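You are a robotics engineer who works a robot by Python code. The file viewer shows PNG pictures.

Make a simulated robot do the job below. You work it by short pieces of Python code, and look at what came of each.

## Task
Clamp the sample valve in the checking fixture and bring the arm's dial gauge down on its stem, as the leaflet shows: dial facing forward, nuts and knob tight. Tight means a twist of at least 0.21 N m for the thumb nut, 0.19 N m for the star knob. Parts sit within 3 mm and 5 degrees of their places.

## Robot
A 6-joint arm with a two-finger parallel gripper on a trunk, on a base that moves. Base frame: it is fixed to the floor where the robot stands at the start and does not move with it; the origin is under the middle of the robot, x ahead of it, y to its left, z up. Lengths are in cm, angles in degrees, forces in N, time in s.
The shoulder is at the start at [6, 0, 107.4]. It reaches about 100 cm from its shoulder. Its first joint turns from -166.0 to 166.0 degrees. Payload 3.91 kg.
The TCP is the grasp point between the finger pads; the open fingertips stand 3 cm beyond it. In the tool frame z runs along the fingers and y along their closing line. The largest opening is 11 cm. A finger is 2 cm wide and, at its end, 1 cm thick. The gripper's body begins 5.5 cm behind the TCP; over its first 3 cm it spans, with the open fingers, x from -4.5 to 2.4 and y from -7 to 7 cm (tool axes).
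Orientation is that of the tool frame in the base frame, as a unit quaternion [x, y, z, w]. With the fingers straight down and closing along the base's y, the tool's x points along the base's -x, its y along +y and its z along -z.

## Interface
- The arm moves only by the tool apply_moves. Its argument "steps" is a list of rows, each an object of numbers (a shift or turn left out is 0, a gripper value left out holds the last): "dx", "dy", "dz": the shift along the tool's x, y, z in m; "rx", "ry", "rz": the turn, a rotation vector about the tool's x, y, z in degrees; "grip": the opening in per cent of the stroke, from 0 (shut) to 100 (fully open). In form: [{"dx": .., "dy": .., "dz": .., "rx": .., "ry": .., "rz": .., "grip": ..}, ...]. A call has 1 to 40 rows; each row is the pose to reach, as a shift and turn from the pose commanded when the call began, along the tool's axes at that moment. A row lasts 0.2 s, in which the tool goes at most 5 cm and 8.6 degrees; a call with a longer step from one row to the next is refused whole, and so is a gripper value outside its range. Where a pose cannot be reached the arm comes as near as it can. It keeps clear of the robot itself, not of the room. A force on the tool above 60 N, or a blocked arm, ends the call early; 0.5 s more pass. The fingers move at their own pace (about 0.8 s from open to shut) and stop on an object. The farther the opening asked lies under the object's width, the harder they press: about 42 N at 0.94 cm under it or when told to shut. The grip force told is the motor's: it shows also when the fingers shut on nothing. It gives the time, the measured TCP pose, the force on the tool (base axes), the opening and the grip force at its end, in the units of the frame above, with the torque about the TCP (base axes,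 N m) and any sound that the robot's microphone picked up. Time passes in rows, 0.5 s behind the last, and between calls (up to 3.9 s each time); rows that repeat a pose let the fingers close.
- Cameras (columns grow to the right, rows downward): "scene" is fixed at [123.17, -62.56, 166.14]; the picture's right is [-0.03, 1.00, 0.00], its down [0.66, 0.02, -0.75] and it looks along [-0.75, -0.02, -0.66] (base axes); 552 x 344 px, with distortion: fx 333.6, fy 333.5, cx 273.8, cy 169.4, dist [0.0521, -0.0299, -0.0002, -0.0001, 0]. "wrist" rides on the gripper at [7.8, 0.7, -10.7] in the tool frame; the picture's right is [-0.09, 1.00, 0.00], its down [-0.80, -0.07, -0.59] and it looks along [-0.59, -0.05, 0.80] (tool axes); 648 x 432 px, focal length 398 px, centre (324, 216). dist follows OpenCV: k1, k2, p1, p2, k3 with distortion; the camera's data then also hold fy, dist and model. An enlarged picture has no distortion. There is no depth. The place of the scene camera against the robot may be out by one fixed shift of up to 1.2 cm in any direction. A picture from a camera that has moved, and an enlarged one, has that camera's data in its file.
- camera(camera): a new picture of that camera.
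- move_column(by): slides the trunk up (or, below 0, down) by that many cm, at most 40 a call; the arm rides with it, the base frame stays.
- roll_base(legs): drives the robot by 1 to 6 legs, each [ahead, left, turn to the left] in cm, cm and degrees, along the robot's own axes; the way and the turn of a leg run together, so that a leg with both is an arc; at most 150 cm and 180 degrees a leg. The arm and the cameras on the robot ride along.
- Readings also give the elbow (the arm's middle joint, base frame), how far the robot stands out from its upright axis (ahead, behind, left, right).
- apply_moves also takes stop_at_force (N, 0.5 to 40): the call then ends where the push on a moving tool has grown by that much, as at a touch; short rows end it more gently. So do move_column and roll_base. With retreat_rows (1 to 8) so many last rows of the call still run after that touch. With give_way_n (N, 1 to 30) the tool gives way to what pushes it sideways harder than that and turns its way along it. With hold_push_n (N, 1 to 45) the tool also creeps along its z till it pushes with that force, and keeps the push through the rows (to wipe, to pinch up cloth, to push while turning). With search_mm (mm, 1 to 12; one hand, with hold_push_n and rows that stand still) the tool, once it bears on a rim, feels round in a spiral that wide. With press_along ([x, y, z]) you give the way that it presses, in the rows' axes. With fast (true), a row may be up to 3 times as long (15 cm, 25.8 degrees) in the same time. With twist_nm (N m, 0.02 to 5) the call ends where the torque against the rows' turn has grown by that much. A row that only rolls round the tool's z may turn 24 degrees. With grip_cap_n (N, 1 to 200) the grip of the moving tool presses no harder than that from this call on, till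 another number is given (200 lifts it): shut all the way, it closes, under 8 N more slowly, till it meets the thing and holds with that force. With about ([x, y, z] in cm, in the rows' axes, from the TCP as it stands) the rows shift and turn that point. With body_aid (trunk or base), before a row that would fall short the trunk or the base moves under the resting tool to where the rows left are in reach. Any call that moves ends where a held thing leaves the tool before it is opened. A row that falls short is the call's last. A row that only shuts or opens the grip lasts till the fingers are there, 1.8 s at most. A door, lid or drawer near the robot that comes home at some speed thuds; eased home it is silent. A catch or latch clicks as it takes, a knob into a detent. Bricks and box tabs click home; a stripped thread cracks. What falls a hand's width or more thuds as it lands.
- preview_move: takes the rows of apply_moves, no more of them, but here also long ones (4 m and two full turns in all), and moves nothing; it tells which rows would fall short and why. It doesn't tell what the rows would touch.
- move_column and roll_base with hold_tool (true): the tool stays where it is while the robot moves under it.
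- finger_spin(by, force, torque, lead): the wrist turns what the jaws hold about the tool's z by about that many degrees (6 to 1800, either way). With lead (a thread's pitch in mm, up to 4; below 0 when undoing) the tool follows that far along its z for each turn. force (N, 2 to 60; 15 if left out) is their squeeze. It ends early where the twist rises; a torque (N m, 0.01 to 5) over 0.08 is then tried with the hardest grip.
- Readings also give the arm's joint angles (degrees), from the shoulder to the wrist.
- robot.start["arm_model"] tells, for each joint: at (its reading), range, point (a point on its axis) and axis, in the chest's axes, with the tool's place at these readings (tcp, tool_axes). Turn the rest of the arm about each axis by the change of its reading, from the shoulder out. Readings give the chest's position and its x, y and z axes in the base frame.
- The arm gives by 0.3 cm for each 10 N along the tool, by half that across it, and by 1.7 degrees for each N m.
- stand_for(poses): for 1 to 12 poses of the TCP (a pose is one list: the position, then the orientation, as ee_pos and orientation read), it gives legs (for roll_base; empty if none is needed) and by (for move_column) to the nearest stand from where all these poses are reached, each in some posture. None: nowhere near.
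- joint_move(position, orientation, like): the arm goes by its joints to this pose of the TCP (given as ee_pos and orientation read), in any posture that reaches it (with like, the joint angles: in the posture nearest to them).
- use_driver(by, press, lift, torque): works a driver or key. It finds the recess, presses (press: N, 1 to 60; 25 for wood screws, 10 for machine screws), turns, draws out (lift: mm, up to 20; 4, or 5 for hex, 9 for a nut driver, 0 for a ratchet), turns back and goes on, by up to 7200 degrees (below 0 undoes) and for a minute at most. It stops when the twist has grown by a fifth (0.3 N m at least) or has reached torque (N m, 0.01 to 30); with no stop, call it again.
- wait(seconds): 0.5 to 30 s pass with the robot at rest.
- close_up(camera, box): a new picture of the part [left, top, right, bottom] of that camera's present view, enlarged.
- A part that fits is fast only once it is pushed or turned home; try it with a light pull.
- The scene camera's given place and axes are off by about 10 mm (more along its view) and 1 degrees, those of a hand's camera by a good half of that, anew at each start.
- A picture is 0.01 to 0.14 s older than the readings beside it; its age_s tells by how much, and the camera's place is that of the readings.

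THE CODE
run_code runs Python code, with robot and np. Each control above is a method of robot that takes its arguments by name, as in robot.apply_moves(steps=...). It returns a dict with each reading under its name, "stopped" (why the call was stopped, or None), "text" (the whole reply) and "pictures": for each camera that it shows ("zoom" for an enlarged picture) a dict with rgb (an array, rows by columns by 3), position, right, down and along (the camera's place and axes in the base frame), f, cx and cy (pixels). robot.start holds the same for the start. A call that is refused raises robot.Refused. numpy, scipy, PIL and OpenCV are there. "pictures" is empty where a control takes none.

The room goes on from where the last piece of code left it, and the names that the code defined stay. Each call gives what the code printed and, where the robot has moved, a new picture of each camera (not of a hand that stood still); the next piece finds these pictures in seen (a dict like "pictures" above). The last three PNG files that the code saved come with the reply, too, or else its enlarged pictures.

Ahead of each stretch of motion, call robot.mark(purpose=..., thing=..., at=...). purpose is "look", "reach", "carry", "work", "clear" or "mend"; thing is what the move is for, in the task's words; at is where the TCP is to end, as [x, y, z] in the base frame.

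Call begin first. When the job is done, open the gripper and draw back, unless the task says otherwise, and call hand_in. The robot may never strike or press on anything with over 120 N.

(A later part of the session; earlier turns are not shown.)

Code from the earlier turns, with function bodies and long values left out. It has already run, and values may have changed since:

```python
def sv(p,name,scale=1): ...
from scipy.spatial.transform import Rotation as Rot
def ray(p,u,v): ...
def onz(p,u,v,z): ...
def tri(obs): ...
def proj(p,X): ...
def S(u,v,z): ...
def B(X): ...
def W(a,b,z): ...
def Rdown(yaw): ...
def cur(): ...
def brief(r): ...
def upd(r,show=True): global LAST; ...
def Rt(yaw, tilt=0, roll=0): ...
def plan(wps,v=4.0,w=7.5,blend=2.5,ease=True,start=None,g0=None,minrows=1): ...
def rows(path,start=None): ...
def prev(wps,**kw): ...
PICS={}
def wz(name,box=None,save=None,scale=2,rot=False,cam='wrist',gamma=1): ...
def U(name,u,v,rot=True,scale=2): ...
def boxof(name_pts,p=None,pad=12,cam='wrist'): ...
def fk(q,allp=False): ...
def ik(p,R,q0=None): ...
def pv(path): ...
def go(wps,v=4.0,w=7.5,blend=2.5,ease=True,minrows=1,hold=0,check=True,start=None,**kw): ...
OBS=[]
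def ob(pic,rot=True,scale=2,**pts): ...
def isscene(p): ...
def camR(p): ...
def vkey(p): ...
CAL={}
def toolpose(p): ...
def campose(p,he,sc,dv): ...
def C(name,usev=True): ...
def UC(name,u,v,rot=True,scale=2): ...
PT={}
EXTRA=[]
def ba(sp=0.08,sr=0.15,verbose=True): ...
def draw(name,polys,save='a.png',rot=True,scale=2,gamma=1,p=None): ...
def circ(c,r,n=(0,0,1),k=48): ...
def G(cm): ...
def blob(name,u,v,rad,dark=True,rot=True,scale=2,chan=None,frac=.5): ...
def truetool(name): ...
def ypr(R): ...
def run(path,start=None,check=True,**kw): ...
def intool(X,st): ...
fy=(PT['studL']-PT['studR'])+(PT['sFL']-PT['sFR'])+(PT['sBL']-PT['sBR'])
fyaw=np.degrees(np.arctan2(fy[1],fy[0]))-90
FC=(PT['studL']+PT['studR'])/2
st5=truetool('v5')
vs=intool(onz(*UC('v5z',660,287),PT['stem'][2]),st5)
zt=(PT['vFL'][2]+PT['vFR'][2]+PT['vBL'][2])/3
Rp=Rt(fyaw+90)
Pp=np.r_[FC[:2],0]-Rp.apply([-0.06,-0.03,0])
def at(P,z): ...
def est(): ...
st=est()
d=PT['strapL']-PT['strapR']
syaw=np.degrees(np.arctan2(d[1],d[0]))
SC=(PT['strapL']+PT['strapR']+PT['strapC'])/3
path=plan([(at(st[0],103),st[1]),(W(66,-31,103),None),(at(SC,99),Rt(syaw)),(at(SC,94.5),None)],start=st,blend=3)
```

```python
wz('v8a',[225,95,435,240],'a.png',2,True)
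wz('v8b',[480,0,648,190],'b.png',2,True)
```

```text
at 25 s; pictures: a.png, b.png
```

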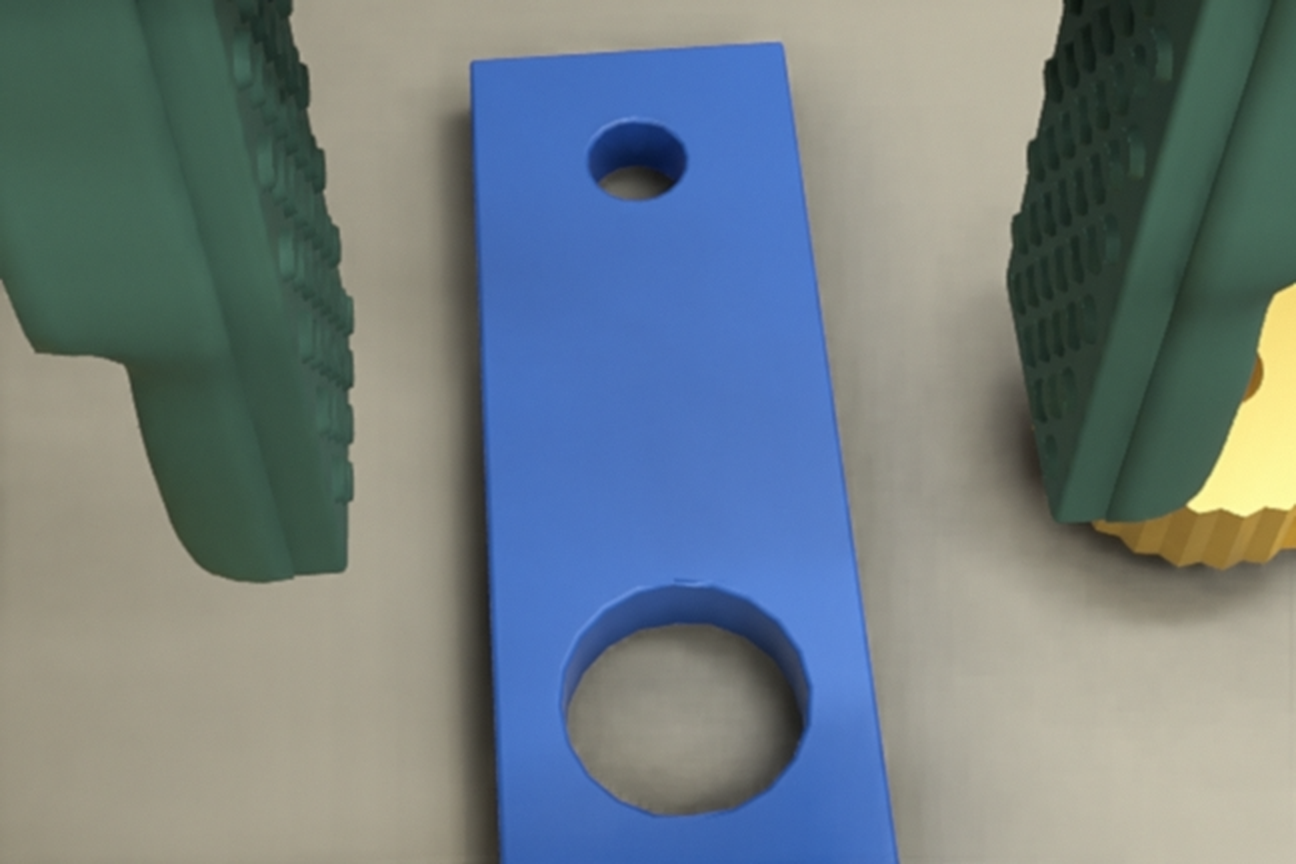

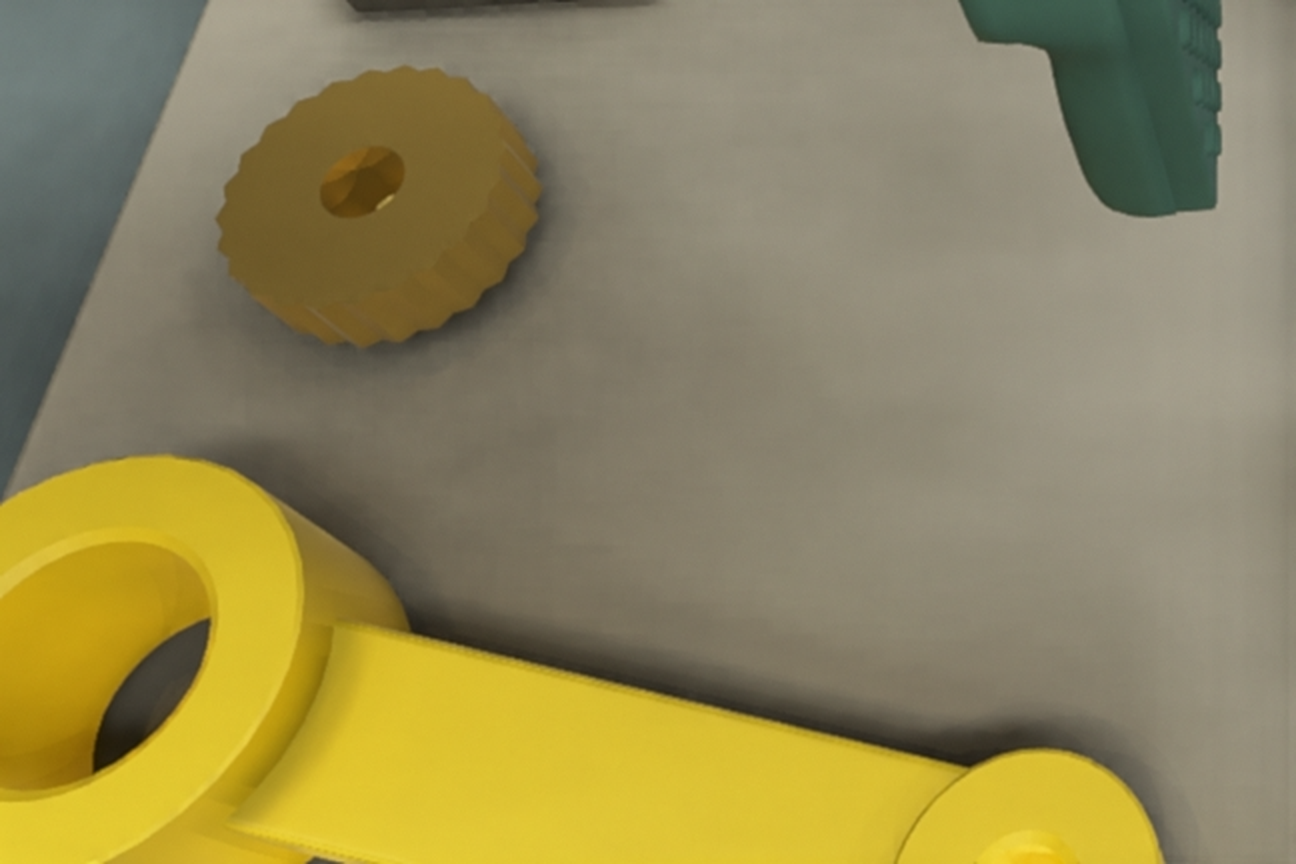

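```python
def circfit(name,pts,z,rot=True,scale=2):
    X=np.array([onz(*UC(name,u,v,rot,scale),z) for u,v in pts]); A=np.c_[2*X[:,:2],np.ones(len(X))]; s=np.linalg.lstsq(A,(X[:,:2]**2).sum(1),rcond=None)[0]
    rad=np.sqrt(s[2]+s[:2]@s[:2]); c=np.r_[s[:2],z]; return c,rad,np.hypot(*(X[:,:2]-s[:2]).T)-rad
def disp(name,X,rot=True,scale=2):
    p=C(name); uv=(proj(p,X)+.5)*scale-.5; h,w=p['rgb'].shape[:2]
    return tuple(np.array([w*scale-1,h*scale-1])-uv if rot else uv)
c,rad,e=circfit('v8a',[(560,700),(690,580),(812,695),(680,817),(597,614),(780,622),(778,783),(594,783)],86.66); print(B(c),rad,e)
c2,rad2,e=circfit('v8a',[(587,160),(637,117),(688,158),(638,202)],86.66); print(B(c2),rad2,e)
ob('v8a',strapC=disp('v8a',c),strapL=disp('v8a',c2)); ob('v8b',nut1=(362,182))
ba()
print([B(onz(*UC('v8a',*uv),PT['strapC'][2])) for uv in ((472,62),(782,43),(498,860),(897,860))])
st=truetool('v8'); print('tool',B(st[0]),ypr(st[1]))
d=PT['strapL']-PT['strapR']; syaw=np.degrees(np.arctan2(d[1],d[0])); SC=(PT['strapL']+PT['strapR']+PT['strapC'])/3; print(syaw,B(SC))
print('hole bottom far edge', [B(onz(*UC('v8a',690,623),z)) for z in (86.0,86.06,86.12)], 'top far edge',B(onz(*UC('v8a',690,580),SC[2])))
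```

```text
[ 85.94 -28.01  86.66] 1.0560287209406818 [-0.01  0.01  0.   -0.01  0.   -0.01  0.01  0.01]
[ 85.96 -22.43  86.66] 0.5033251709490206 [-0.01  0.01 -0.01  0.01]
he [ 0.07  0.14 -0.38  0.21 -0.16 -0.58] +- [0.05 0.04 0.08 0.1  0.09 0.1 ]
sc [-0.69 -1.21 -0.47 -0.63 -0.41 -0.23]
 view [ 20.05 -40.06 132.74] [ 0.01  0.    0.01 -0.02 -0.08  0.06]
 view [ 29.78 -30.82 127.71] [-0.   -0.   -0.   -0.01  0.04  0.06]
 view [ 31.16 -30.95 125.85] [ 0.    0.11 -0.04  0.08  0.02  0.02]
 view [ 49.07 -41.13 104.64] [ 0.03 -0.03  0.04  0.03  0.03  0.03]
 view [ 40.19 -31.37 115.49] [-0.02 -0.09 -0.01 -0.08  0.02  0.05]
 view [ 23.27   4.86 127.88] [-0.04  0.   -0.03 -0.01  0.05 -0.09]
 view [ 85.19 -36.03 104.97] [ 0.01 -0.05  0.02  0.01  0.02 -0.07]
 view [ 67.04 -11.09 108.63] [ 0.08  0.08  0.02  0.05  0.01 -0.07]
 view [ 66.9  -10.59 101.41] [-0.08 -0.01  0.   -0.    0.01 -0.03]
armB [ 73.43 -31.14  88.68] [0.06 0.06 0.09]
armS [ 81.57 -33.53  87.35] [0.06 0.07 0.1 ]
fwR [ 47.57 -35.28  86.87] [0.05 0.06 0.12]
gtop [ 88.64 -14.57  95.83] [0.08 0.09 0.11]
knob [ 78.21 -18.75  88.16] [0.06 0.07 0.09]
nut1 [ 73.96 -25.92  87.43] [0.05 0.06 0.09]
nut2 [ 90.87 -25.66  87.43] [0.07 0.08 0.09]
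pin [ 54.77 -32.11  95.22] [0.05 0.05 0.09]
post [ 58.27 -33.47  97.52] [0.05 0.05 0.09]
rwF [ 48.73 -37.71  86.88] [0.05 0.06 0.12]
sBL [ 60.2  -26.32  87.17] [0.06 0.05 0.09]
sBR [ 59.95 -40.7   87.17] [0.05 0.06 0.09]
sFL [ 46.6  -26.09  87.17] [0.06 0.06 0.09]
sFR [ 46.35 -40.47  87.17] [0.05 0.06 0.09]
sleeve [ 83.84 -14.04  92.37] [0.07 0.08 0.1 ]
stem [ 74.66 -11.95  91.29] [0.06 0.06 0.09]
strapC [ 85.98 -28.06  86.7 ] [0.06 0.07 0.1 ]
strapL [ 86.02 -22.48  86.7 ] [0.06 0.07 0.1 ]
strapR [ 85.98 -33.66  86.7 ] [0.07 0.07 0.1 ]
studL [ 49.86 -27.73  92.69] [0.06 0.05 0.09]
studR [ 49.67 -38.92  92.69] [0.05 0.06 0.09]
vBL [ 77.15 -10.93  89.18] [0.06 0.07 0.11]
vFL [ 72.33 -10.61  89.08] [0.06 0.07 0.1 ]
vFR [ 72.12 -13.02  89.08] [0.06 0.07 0.1 ]
rms 0.44999485398540434
  big ('v3z', 'fRfar') [1.61 1.43]
[array([ 84.45, -21.14,  86.7 ]), array([ 87.58, -21.15,  86.7 ]), array([ 84.36, -29.31,  86.7 ]), array([ 87.54, -29.59,  86.7 ])]
tool [ 85.96 -28.11  94.45] [44.62  0.34 -0.02]
44.83214857631708 [ 85.99 -28.06  86.7 ]
hole bottom far edge [array([ 86.11, -27.07,  86.  ]), array([ 86.11, -27.1 ,  86.06]), array([ 86.11, -27.13,  86.12])] top far edge [ 86.11 -27.    86.7 ]
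at 25 s; pictures: none, as the robot has not moved
```

```python
Pg=at(SC,89.13); Rg=Rt(syaw)
path=plan([(Pg+[0,0,3],Rg),(Pg,Rg)],v=2.0,start=st)+[(Pg,Rg,0)]
robot.mark(purpose='reach',thing='clamp strap',at=list(Pg))
r=run(path,st)
wz('v9',None,'a.png',2,True)
wz('v9a',[230,130,420,290],'b.png',2,True)
wz('v9b',[240,0,400,90],'c.png',2,True)
```

```text
time_s=27.1; ee_pos=[41.02, -80.54, 89.26]; orientation=[-0.382, 0.924, 0.0, 0.0]; contact_force=[1.1, -0.3, 0.2]; wrist_torque=[-0.1, 0.03, 0.06]; grip_width=3.14; finger_force=42.0; joint angles=[2.6, 69.1, 0.0, 41.9, 0.0, 69.0, -93.0]; stopped=None
   bench [ 85.96 -27.94  89.26]
    joints allow a turn about the tool's z of: [260.0, -80.0]
at 27 s; pictures: scene, wrist, a.png, b.png, c.png
```

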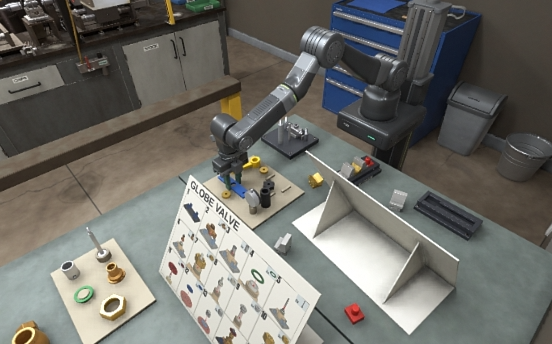

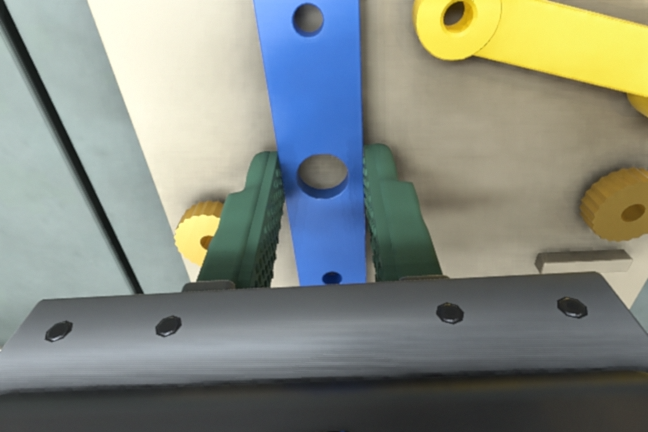

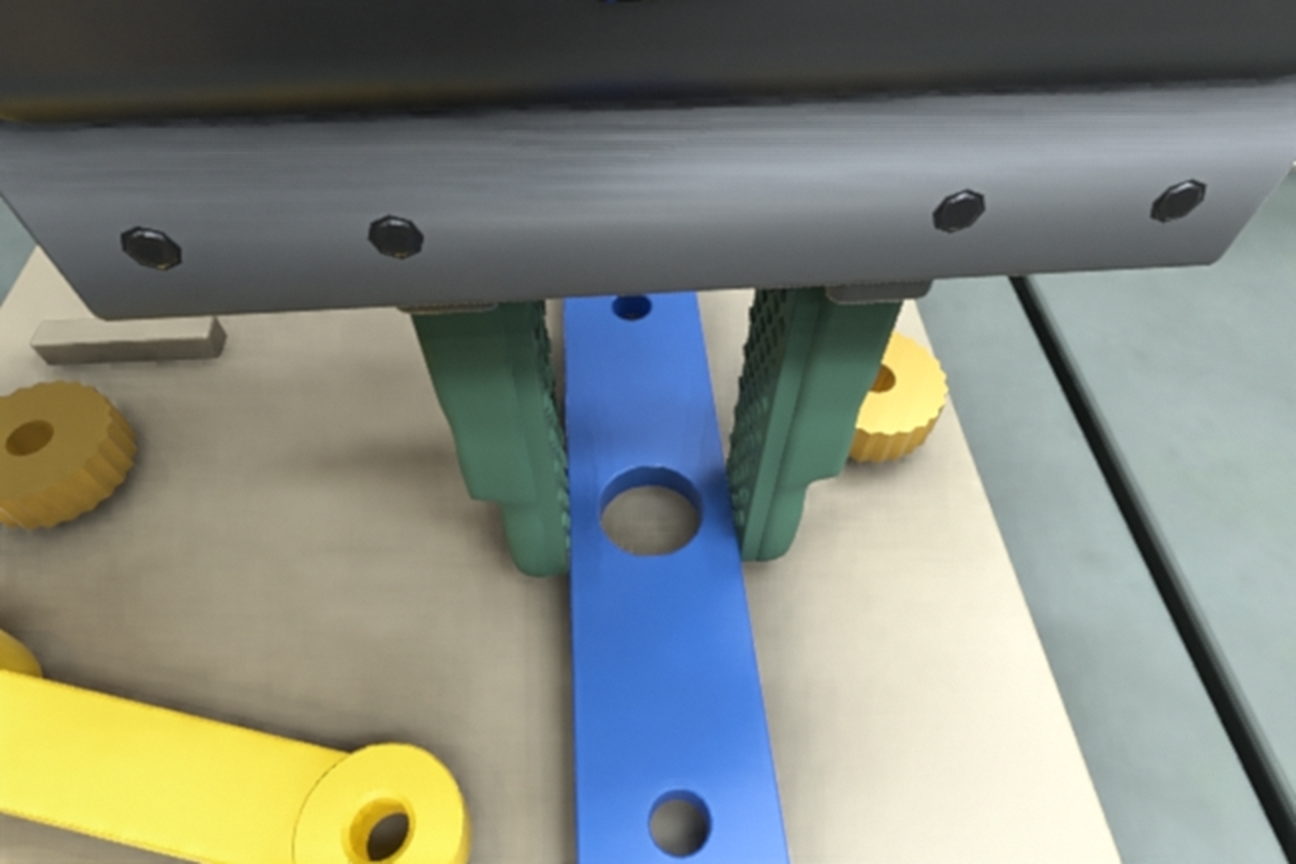

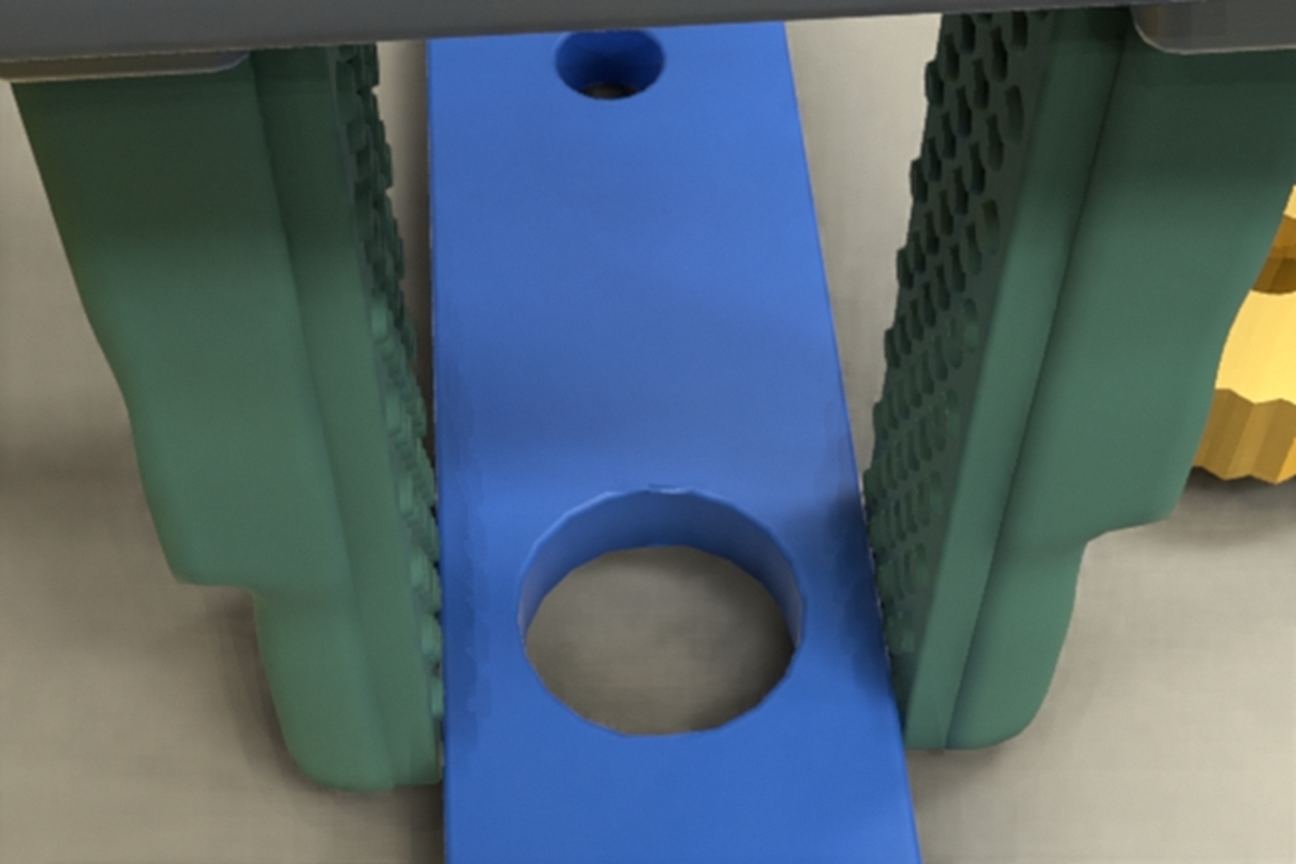

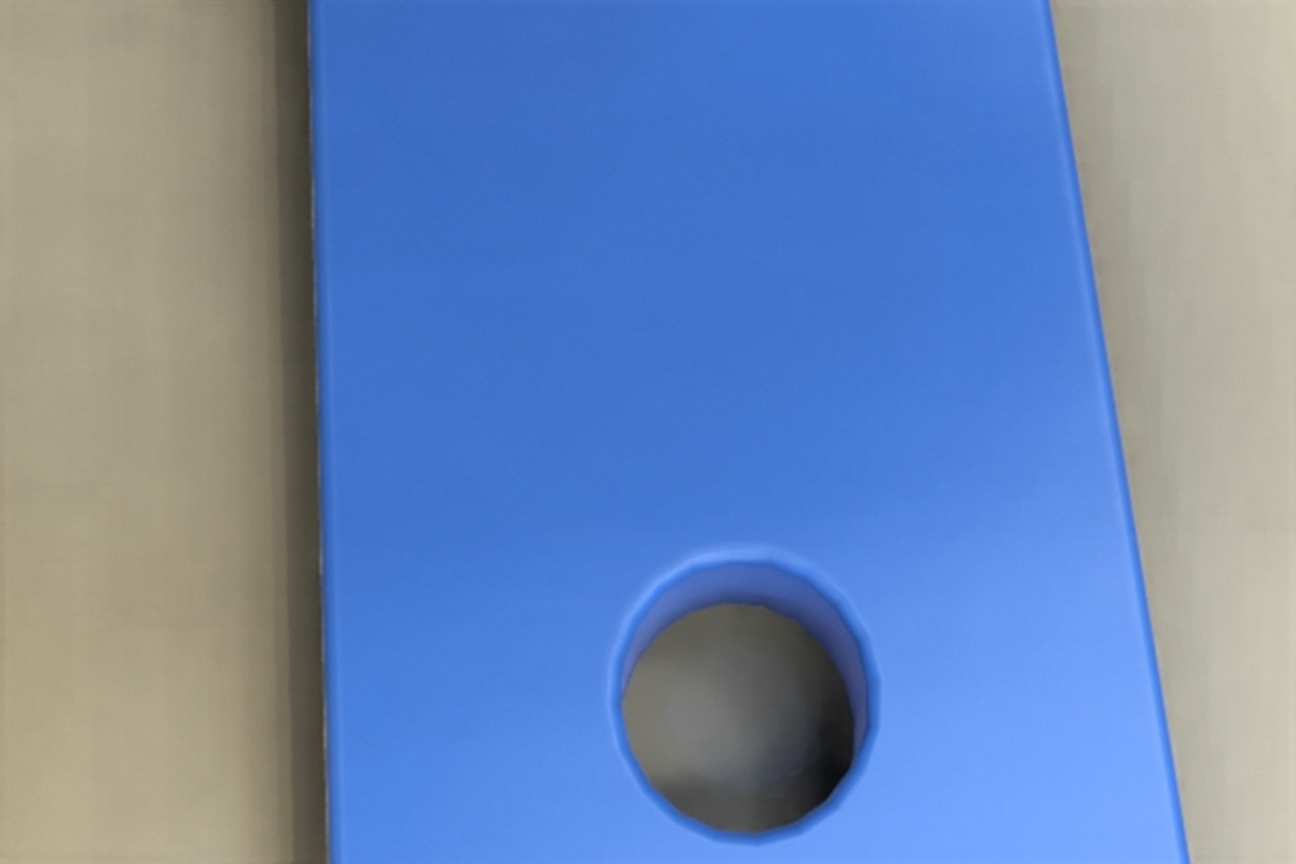

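```python
ob('v9',nut1=(29,438),armS=(381,831))
ba(verbose=False)
st=truetool('v9'); print('tool',B(st[0]),ypr(st[1]))
zs=PT['strapC'][2]
hC=circfit('v9a',[(518,615),(667,488),(806,612),(655,737),(560,522),(765,522),(762,698),(557,698)],zs)
hR=circfit('v9b',[(612,700),(745,553),(878,693),(755,841),(655,590),(832,588),(838,797),(655,795)],zs)
hL=circfit('v9a',[(555,63),(664,59),(610,100),(575,36),(645,33)],zs)
SH={k:intool(h[0],st) for k,h in dict(C=hC,R=hR,L=hL).items()}; print(SH,hC[1],hR[1],hL[1])
def fixframe():
    global fyaw,FC
    fy=(PT['studL']-PT['studR'])+(PT['sFL']-PT['sFR'])+(PT['sBL']-PT['sBR']); fyaw=np.degrees(np.arctan2(fy[1],fy[0]))-90
    FC=(PT['studL']+PT['studR'])/2
fixframe()
d=SH['L']-SH['R']; dy=np.degrees(np.arctan2(d[1],-d[0])); print('strap yaw in tool',dy)
Rp=Rt(fyaw+90-dy); mid=(SH['L']+SH['R']+SH['C'])/3; Pp=FC-Rp.apply(mid); print(B(Pp),[B(Pp+Rp.apply(SH[k])) for k in 'LR'])
robot.mark(purpose='carry',thing='clamp strap',at=list(at(Pp,93.1)))
path=plan([(at(st[0],95),st[1]),(W(70,-31,103),Rp),(at(Pp,103),None),(at(Pp,96.4),None)],start=st,blend=3)
r=run(path,st)
wz('v10',None,'a.png',2,True)
wz('v10b',[240,0,400,90],'b.png',2,True)
wz('v10c',[0,170,240,300],'c.png',2,True)
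```

```text
tool [ 85.93 -27.95  89.19] [45.02 -0.08  0.12]
{'C': array([ 0.  , -0.01,  2.45]), 'R': array([5.6 , 0.01, 2.46]), 'L': array([-5.52, -0.03,  2.44])} 1.0430788569098446 0.4995618330526318 0.46694495749048326
strap yaw in tool -0.22740609342443338
[ 49.75 -33.29  95.17] [array([ 49.84, -27.77,  92.73]), array([ 49.66, -38.88,  92.71])]
time_s=30.6; ee_pos=[11.44, -58.9, 96.41]; orientation=[-0.379, 0.925, 0.0, 0.0]; contact_force=[-0.1, 0.2, -2.7]; wrist_torque=[0.0, 0.0, -0.03]; grip_width=3.14; finger_force=42.2; joint angles=[14.5, 29.3, 0.0, 109.6, 0.0, 41.1, -104.4]; stopped=None
   bench [ 49.74 -33.56  96.41]
    joints allow a turn about the tool's z of: [270.0, -60.0]
at 31 s; pictures: scene, wrist, a.png, b.png, c.png
```

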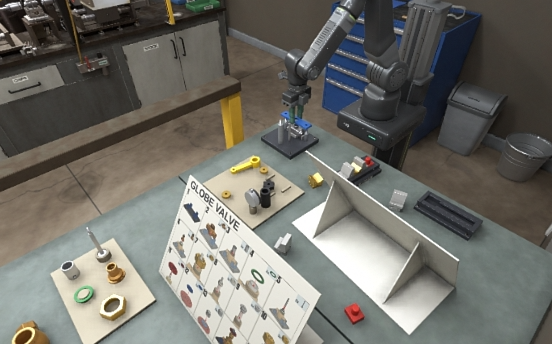

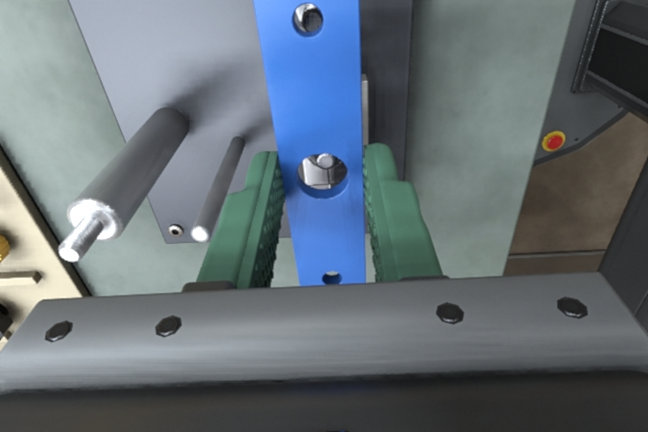

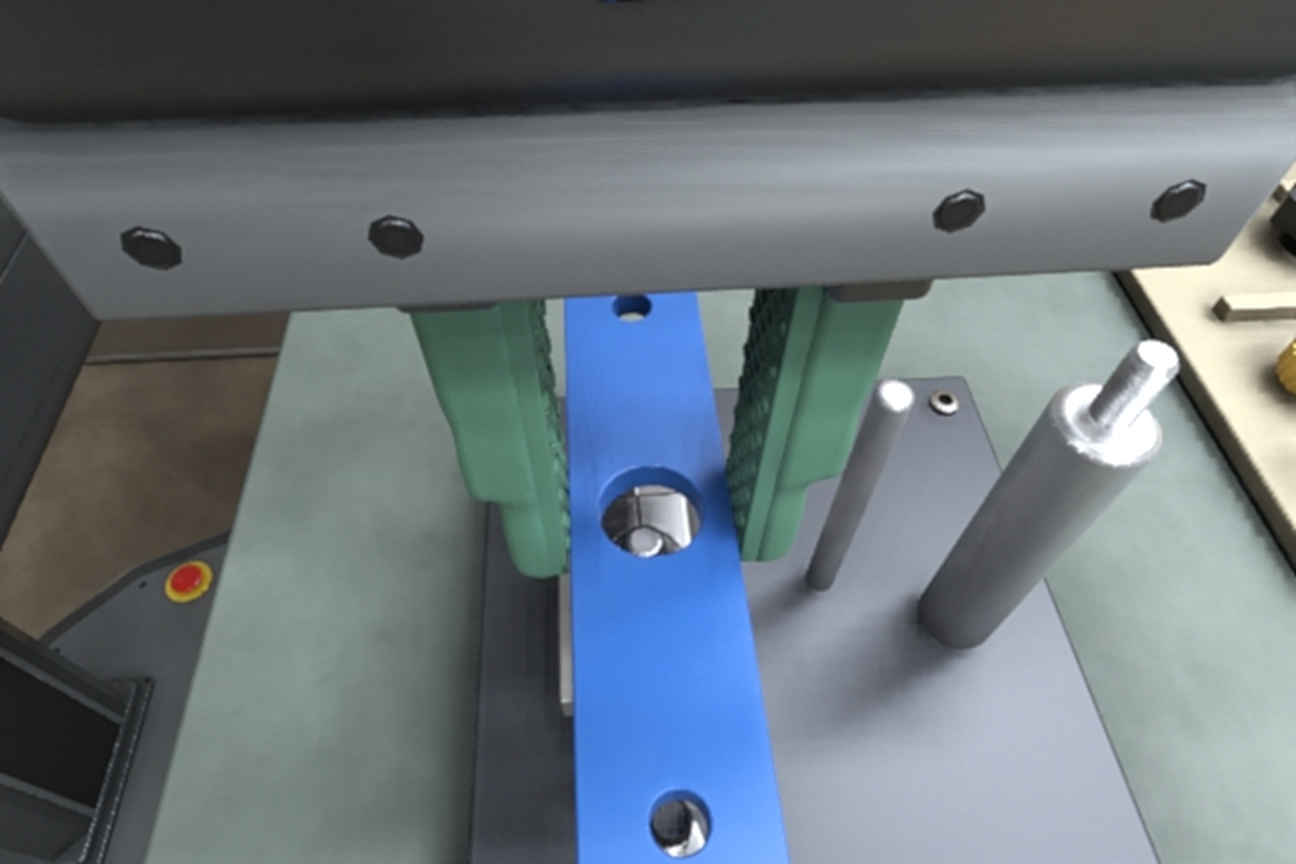

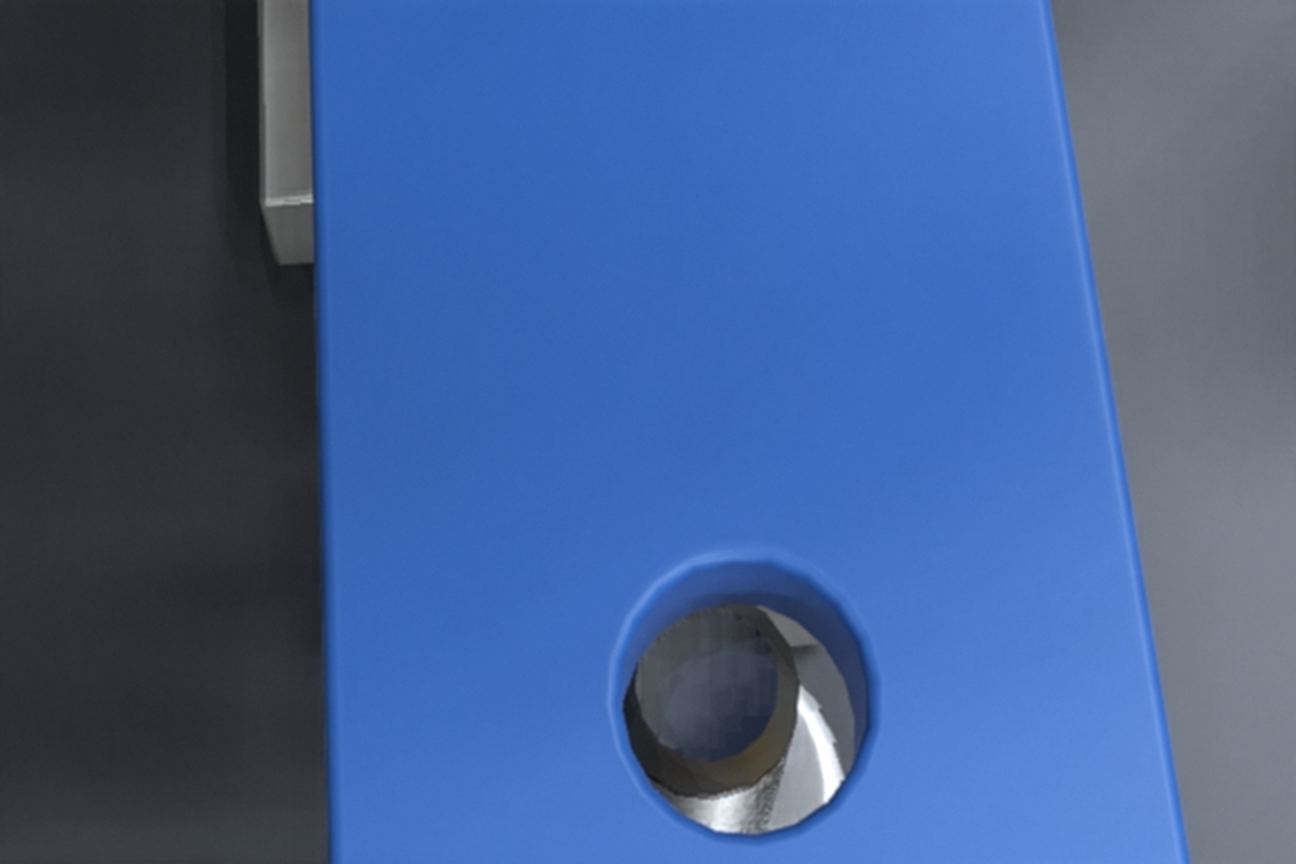

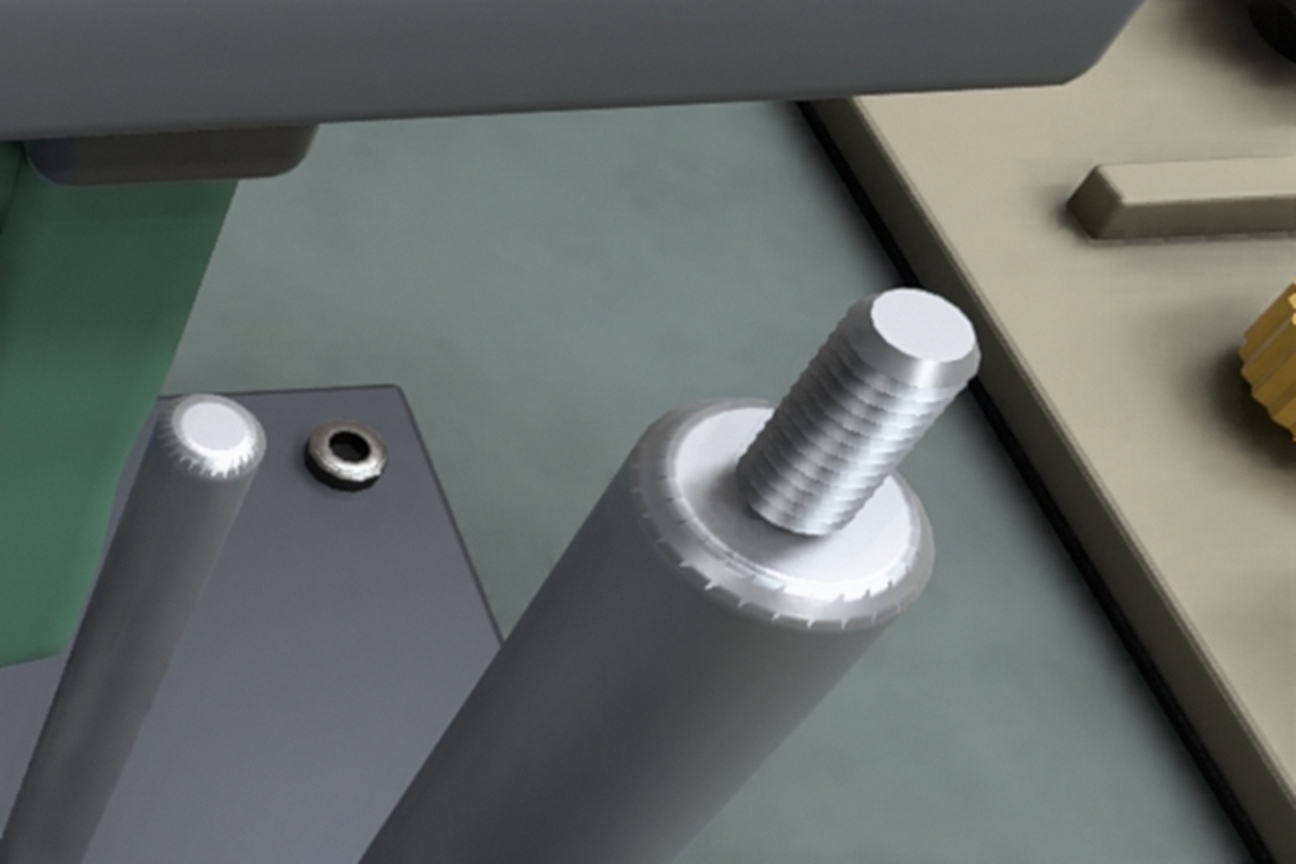

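```python
ob('v10b',studR=(706,683),fwR=(278,265)); ob('v10c',post=(922,325),pin=(212,426),sBL=(348,446))
ba(verbose=False); fixframe()
st=truetool('v10'); print('tool',B(st[0]),ypr(st[1]),'cam',B(toolpose(PICS['v10'])[0]))
for k in 'LR': print(k,B(st[0]+st[1].apply(SH[k])),B(PT['stud'+k]))
print('stem now',B(onz(*UC('v10',645,542),92.14)),B(FC))
Rp=Rt(fyaw+90-dy); mid=(SH['L']+SH['R']+SH['C'])/3; Pp=FC-Rp.apply(mid); print(B(Pp),ypr(Rp))
```

```text
tool [ 49.77 -33.56  96.41] [44.57 -0.06 -0.07] cam [ 49.66 -33.53  96.42]
L [ 49.84 -28.04  93.97] [ 49.81 -27.72  92.74]
R [ 49.71 -39.16  93.96] [ 49.63 -38.91  92.74]
stem now [ 49.72 -33.34  92.14] [ 49.72 -33.32  92.74]
[ 49.71 -33.29  95.19] [44.29 -0.    0.  ]
at 31 s; pictures: none, as the robot has not moved
```

```python
path=[(at(Pp,z),Rp,None) for z in (96.3,96.1,95.85,95.6,95.2,94.7,94.2,93.8,93.5,93.25,93.05,92.9,92.75)]
robot.mark(purpose='carry',thing='clamp strap',at=list(at(Pp,93.1)))
r=run(path,st,stop_at_force=6)
wz('v11',None,'a.png',2,True)
wz('fx',[245,105,337,163],'b.png',2,False,cam='scene')
```

```text
time_s=32.7; ee_pos=[11.69, -58.63, 94.56]; orientation=[-0.375, 0.927, 0.001, 0.0]; contact_force=[-0.6, -0.9, -1.0]; wrist_torque=[-0.03, -0.01, 0.02]; grip_width=3.14; finger_force=41.8; joint angles=[14.0, 31.7, 0.0, 110.6, -0.1, 37.7, -103.3]; stopped=stopped in row 8: the force on the tool changed by as much as was asked; the commanded pose now lies on the row's line, as far along as the tool got
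   bench [ 49.72 -33.19  94.56]
    joints allow a turn about the tool's z of: [270.0, -70.0] | stopped in row 8: the force on the tool changed by as much as was asked; the commanded pose now lies on the row's line, as far along as the tool got
at 33 s; pictures: scene, wrist, a.png, b.png
```

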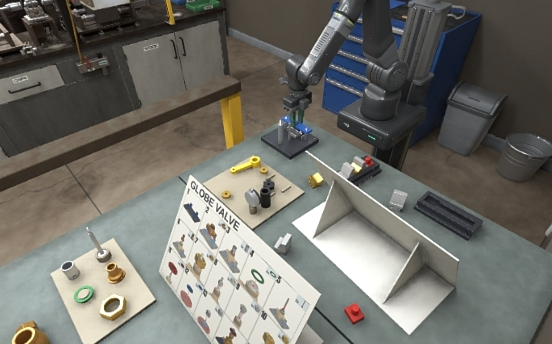

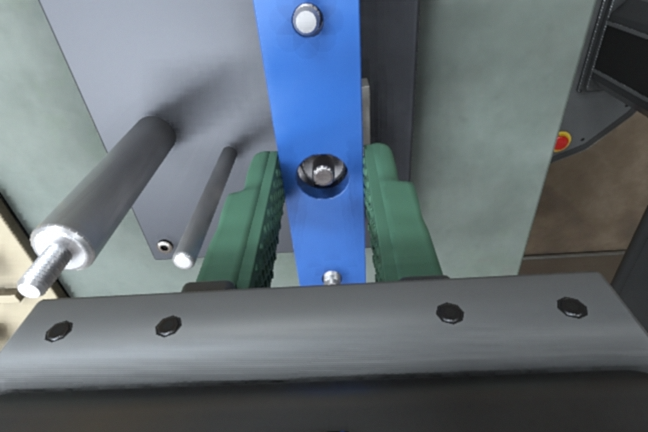

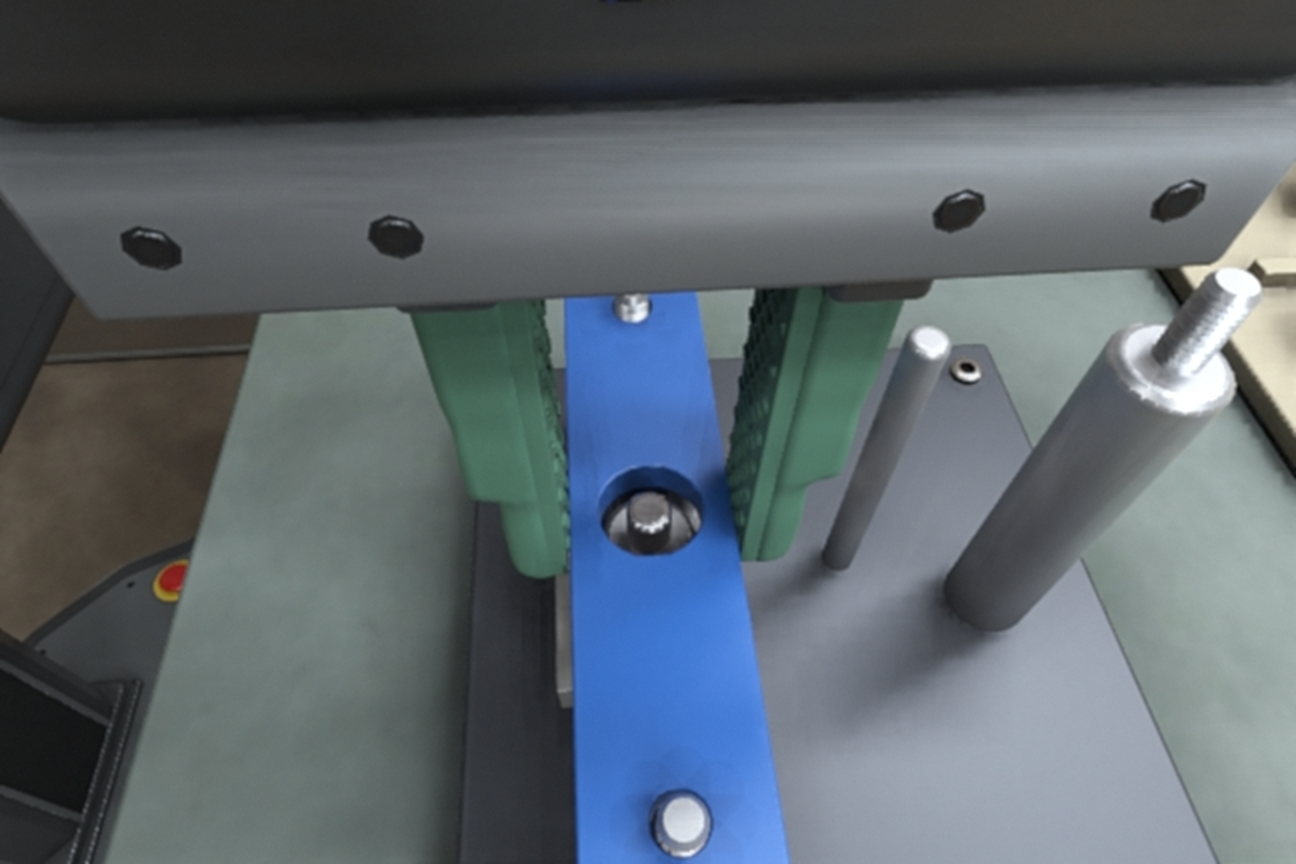

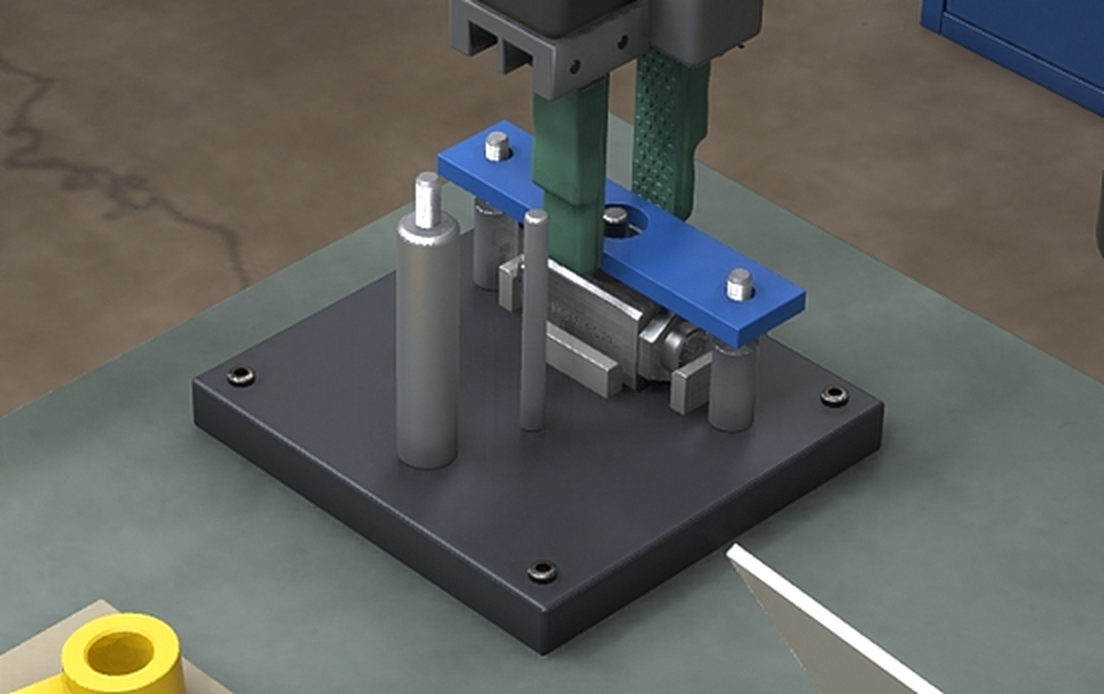

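```python
wz('v11a',[270,135,378,207],'a.png',2,True)
wz('v11b',[255,0,363,72],'b.png',2,True)
wz('v11c',[0,200,220,320],'c.png',2,True)
```

```text
at 33 s; pictures: a.png, b.png, c.png
```

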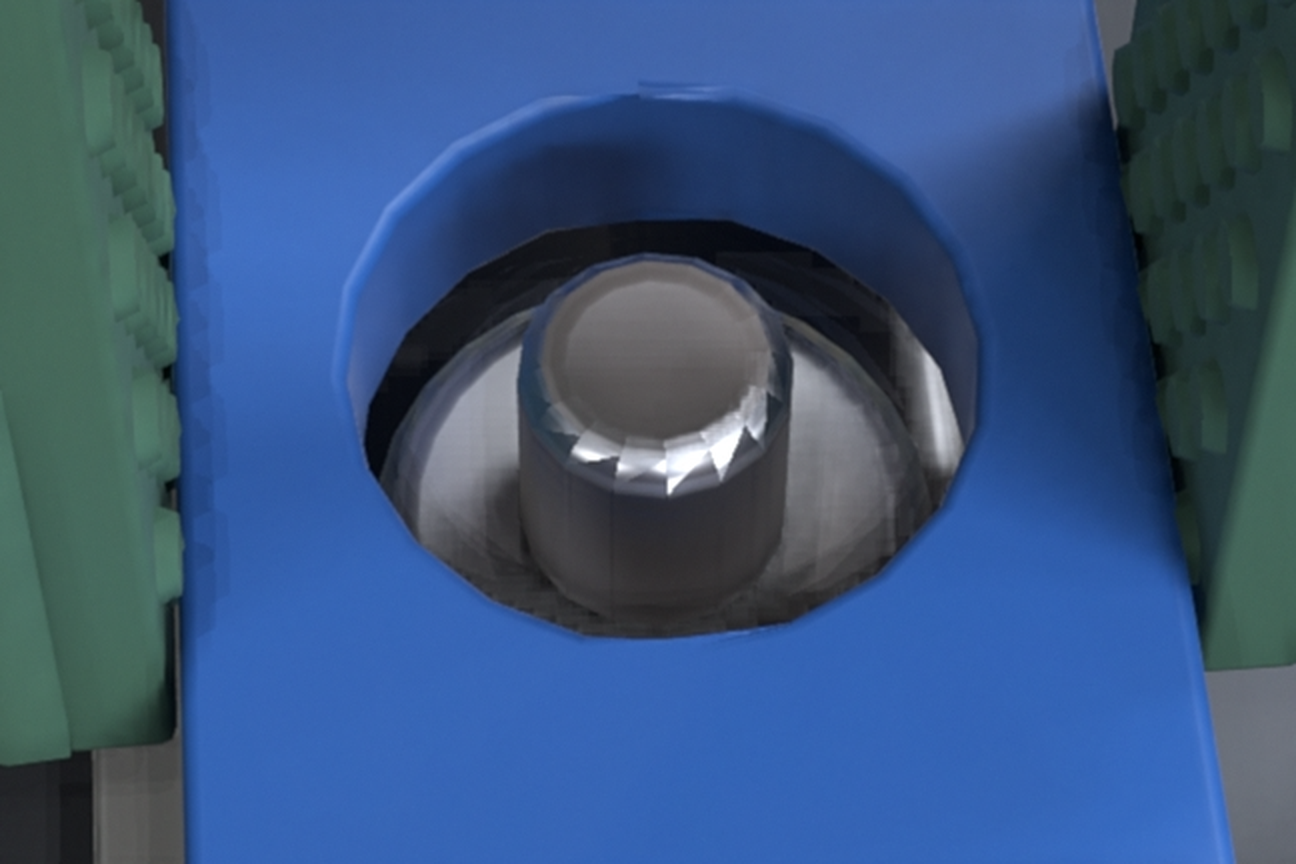

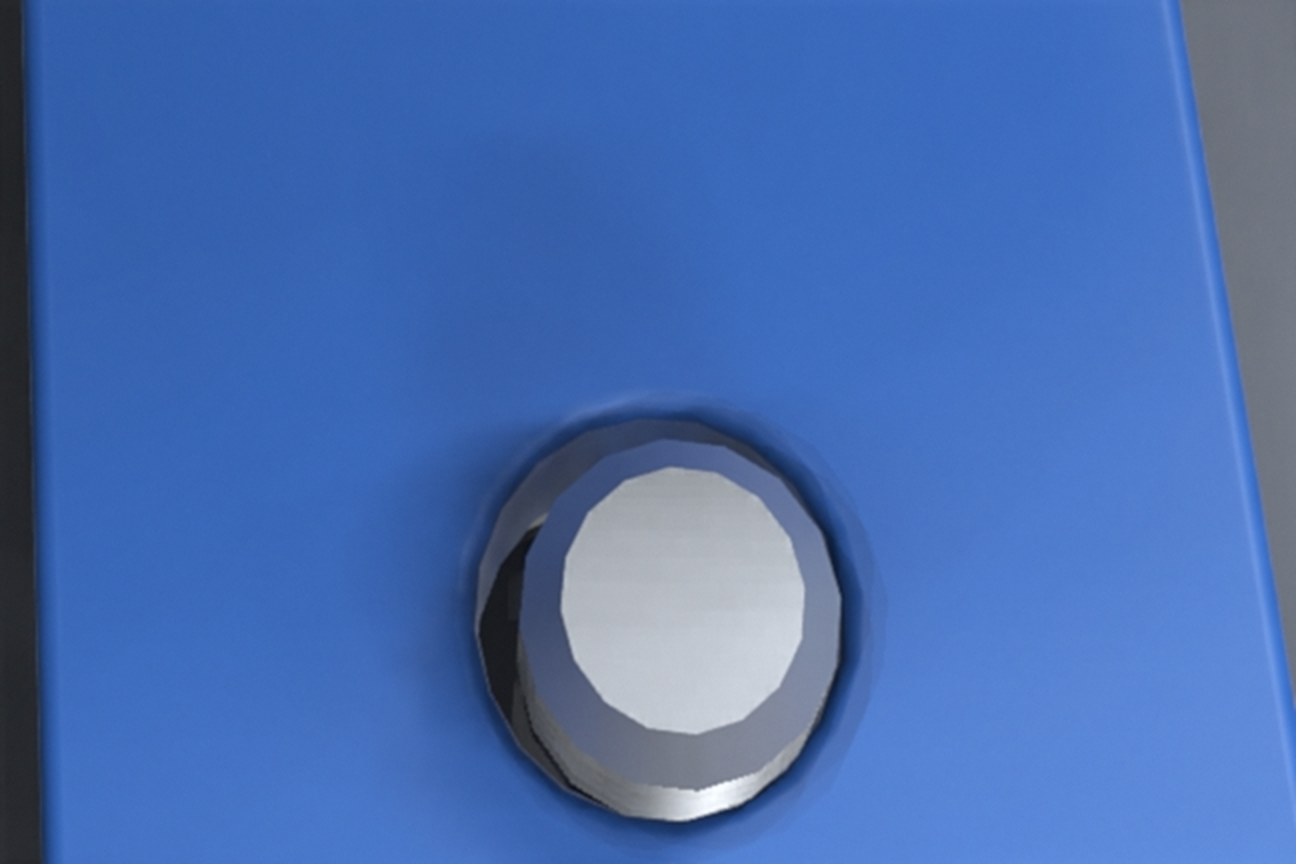

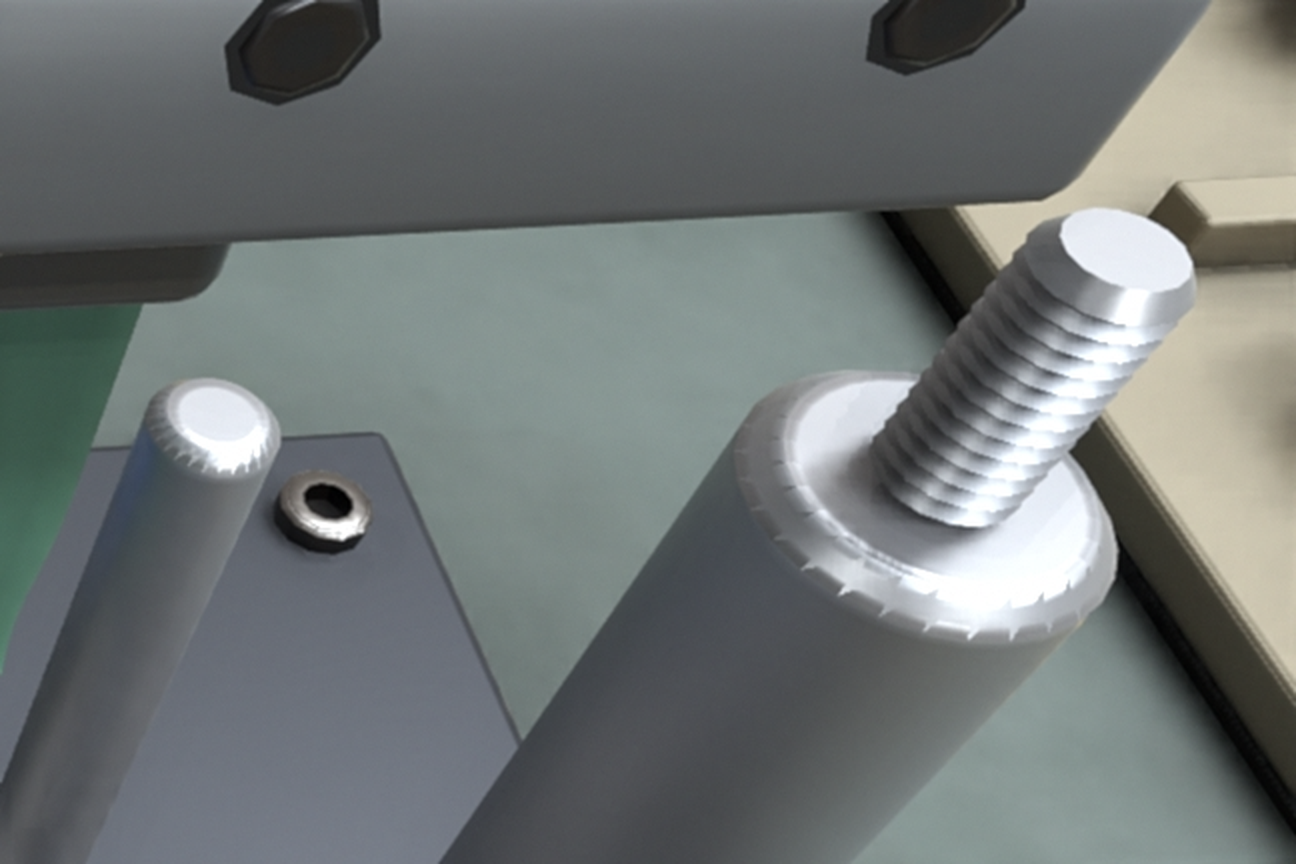

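```python
ob('v11b',studR=(683,600)); ob('v11c',post=(1127,249),pin=(216,414),sBL=(327,500))
ba(verbose=False); fixframe()
st=truetool('v11'); print('tool',B(st[0]),ypr(st[1]),'cam',B(toolpose(PICS['v11'])[0]))
for k in 'LR': print(k,B(st[0]+st[1].apply(SH[k])),B(PT['stud'+k]))
print('C',B(st[0]+st[1].apply(SH['C'])))
print('stem now',B(onz(*UC('v11a',655,352),92.16)),B(FC))
ob('v11a',stem2=(655,352)); ob('fx',False,stem2=(616,213)); PICS['fx11']=PICS['fx']; OBS[:]=[(('fx11',)+o[1:]) if o[0]=='fx' else o for o in OBS]
print(B(tri([UC('v11a',655,352),UC('fx11',616,213,False)])[0]))
Rp=Rt(fyaw+90-dy); mid=(SH['L']+SH['R']+SH['C'])/3; Pp=FC-Rp.apply(mid); print(B(Pp),ypr(Rp))
```

```text
tool [ 49.74 -33.18  94.54] [44.05 -0.06  0.03] cam [ 49.82 -33.1   94.57]
L [ 49.86 -27.66  92.09] [ 49.82 -27.71  92.75]
R [ 49.63 -38.78  92.09] [ 49.64 -38.89  92.75]
C [ 49.75 -33.19  92.09]
stem now [ 49.7  -33.22  92.16] [ 49.73 -33.3   92.75]
[ 49.68 -33.32  92.34]
[ 49.72 -33.27  95.2 ] [44.28 -0.    0.  ]
at 33 s; pictures: none, as the robot has not moved
```

```python
path=[(at(Pp,z),Rp,None) for z in (94.5,94.3,94.0,93.7,93.45,93.2,93.0,92.85,92.7)]
robot.mark(purpose='carry',thing='clamp strap',at=list(at(Pp,93.1)))
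r=run(path,st,stop_at_force=8)
wz('v12',None,'a.png',2,True)
wz('fx',[245,105,337,163],'b.png',2,False,cam='scene')
```

```text
time_s=34.8; ee_pos=[11.64, -58.56, 93.37]; orientation=[-0.375, 0.927, 0.001, 0.0]; contact_force=[-0.3, -0.2, -1.5]; wrist_torque=[0.02, 0.0, -0.01]; grip_width=3.14; finger_force=41.9; joint angles=[14.1, 33.3, 0.0, 111.0, 0.0, 35.7, -103.4]; stopped=stopped in row 8: the force on the tool changed by as much as was asked; the commanded pose now lies on the row's line, as far along as the tool got
   bench [ 49.64 -33.18  93.37]
    joints allow a turn about the tool's z of: [270.0, -70.0] | stopped in row 8: the force on the tool changed by as much as was asked; the commanded pose now lies on the row's line, as far along as the tool got
at 35 s; pictures: scene, wrist, a.png, b.png
```

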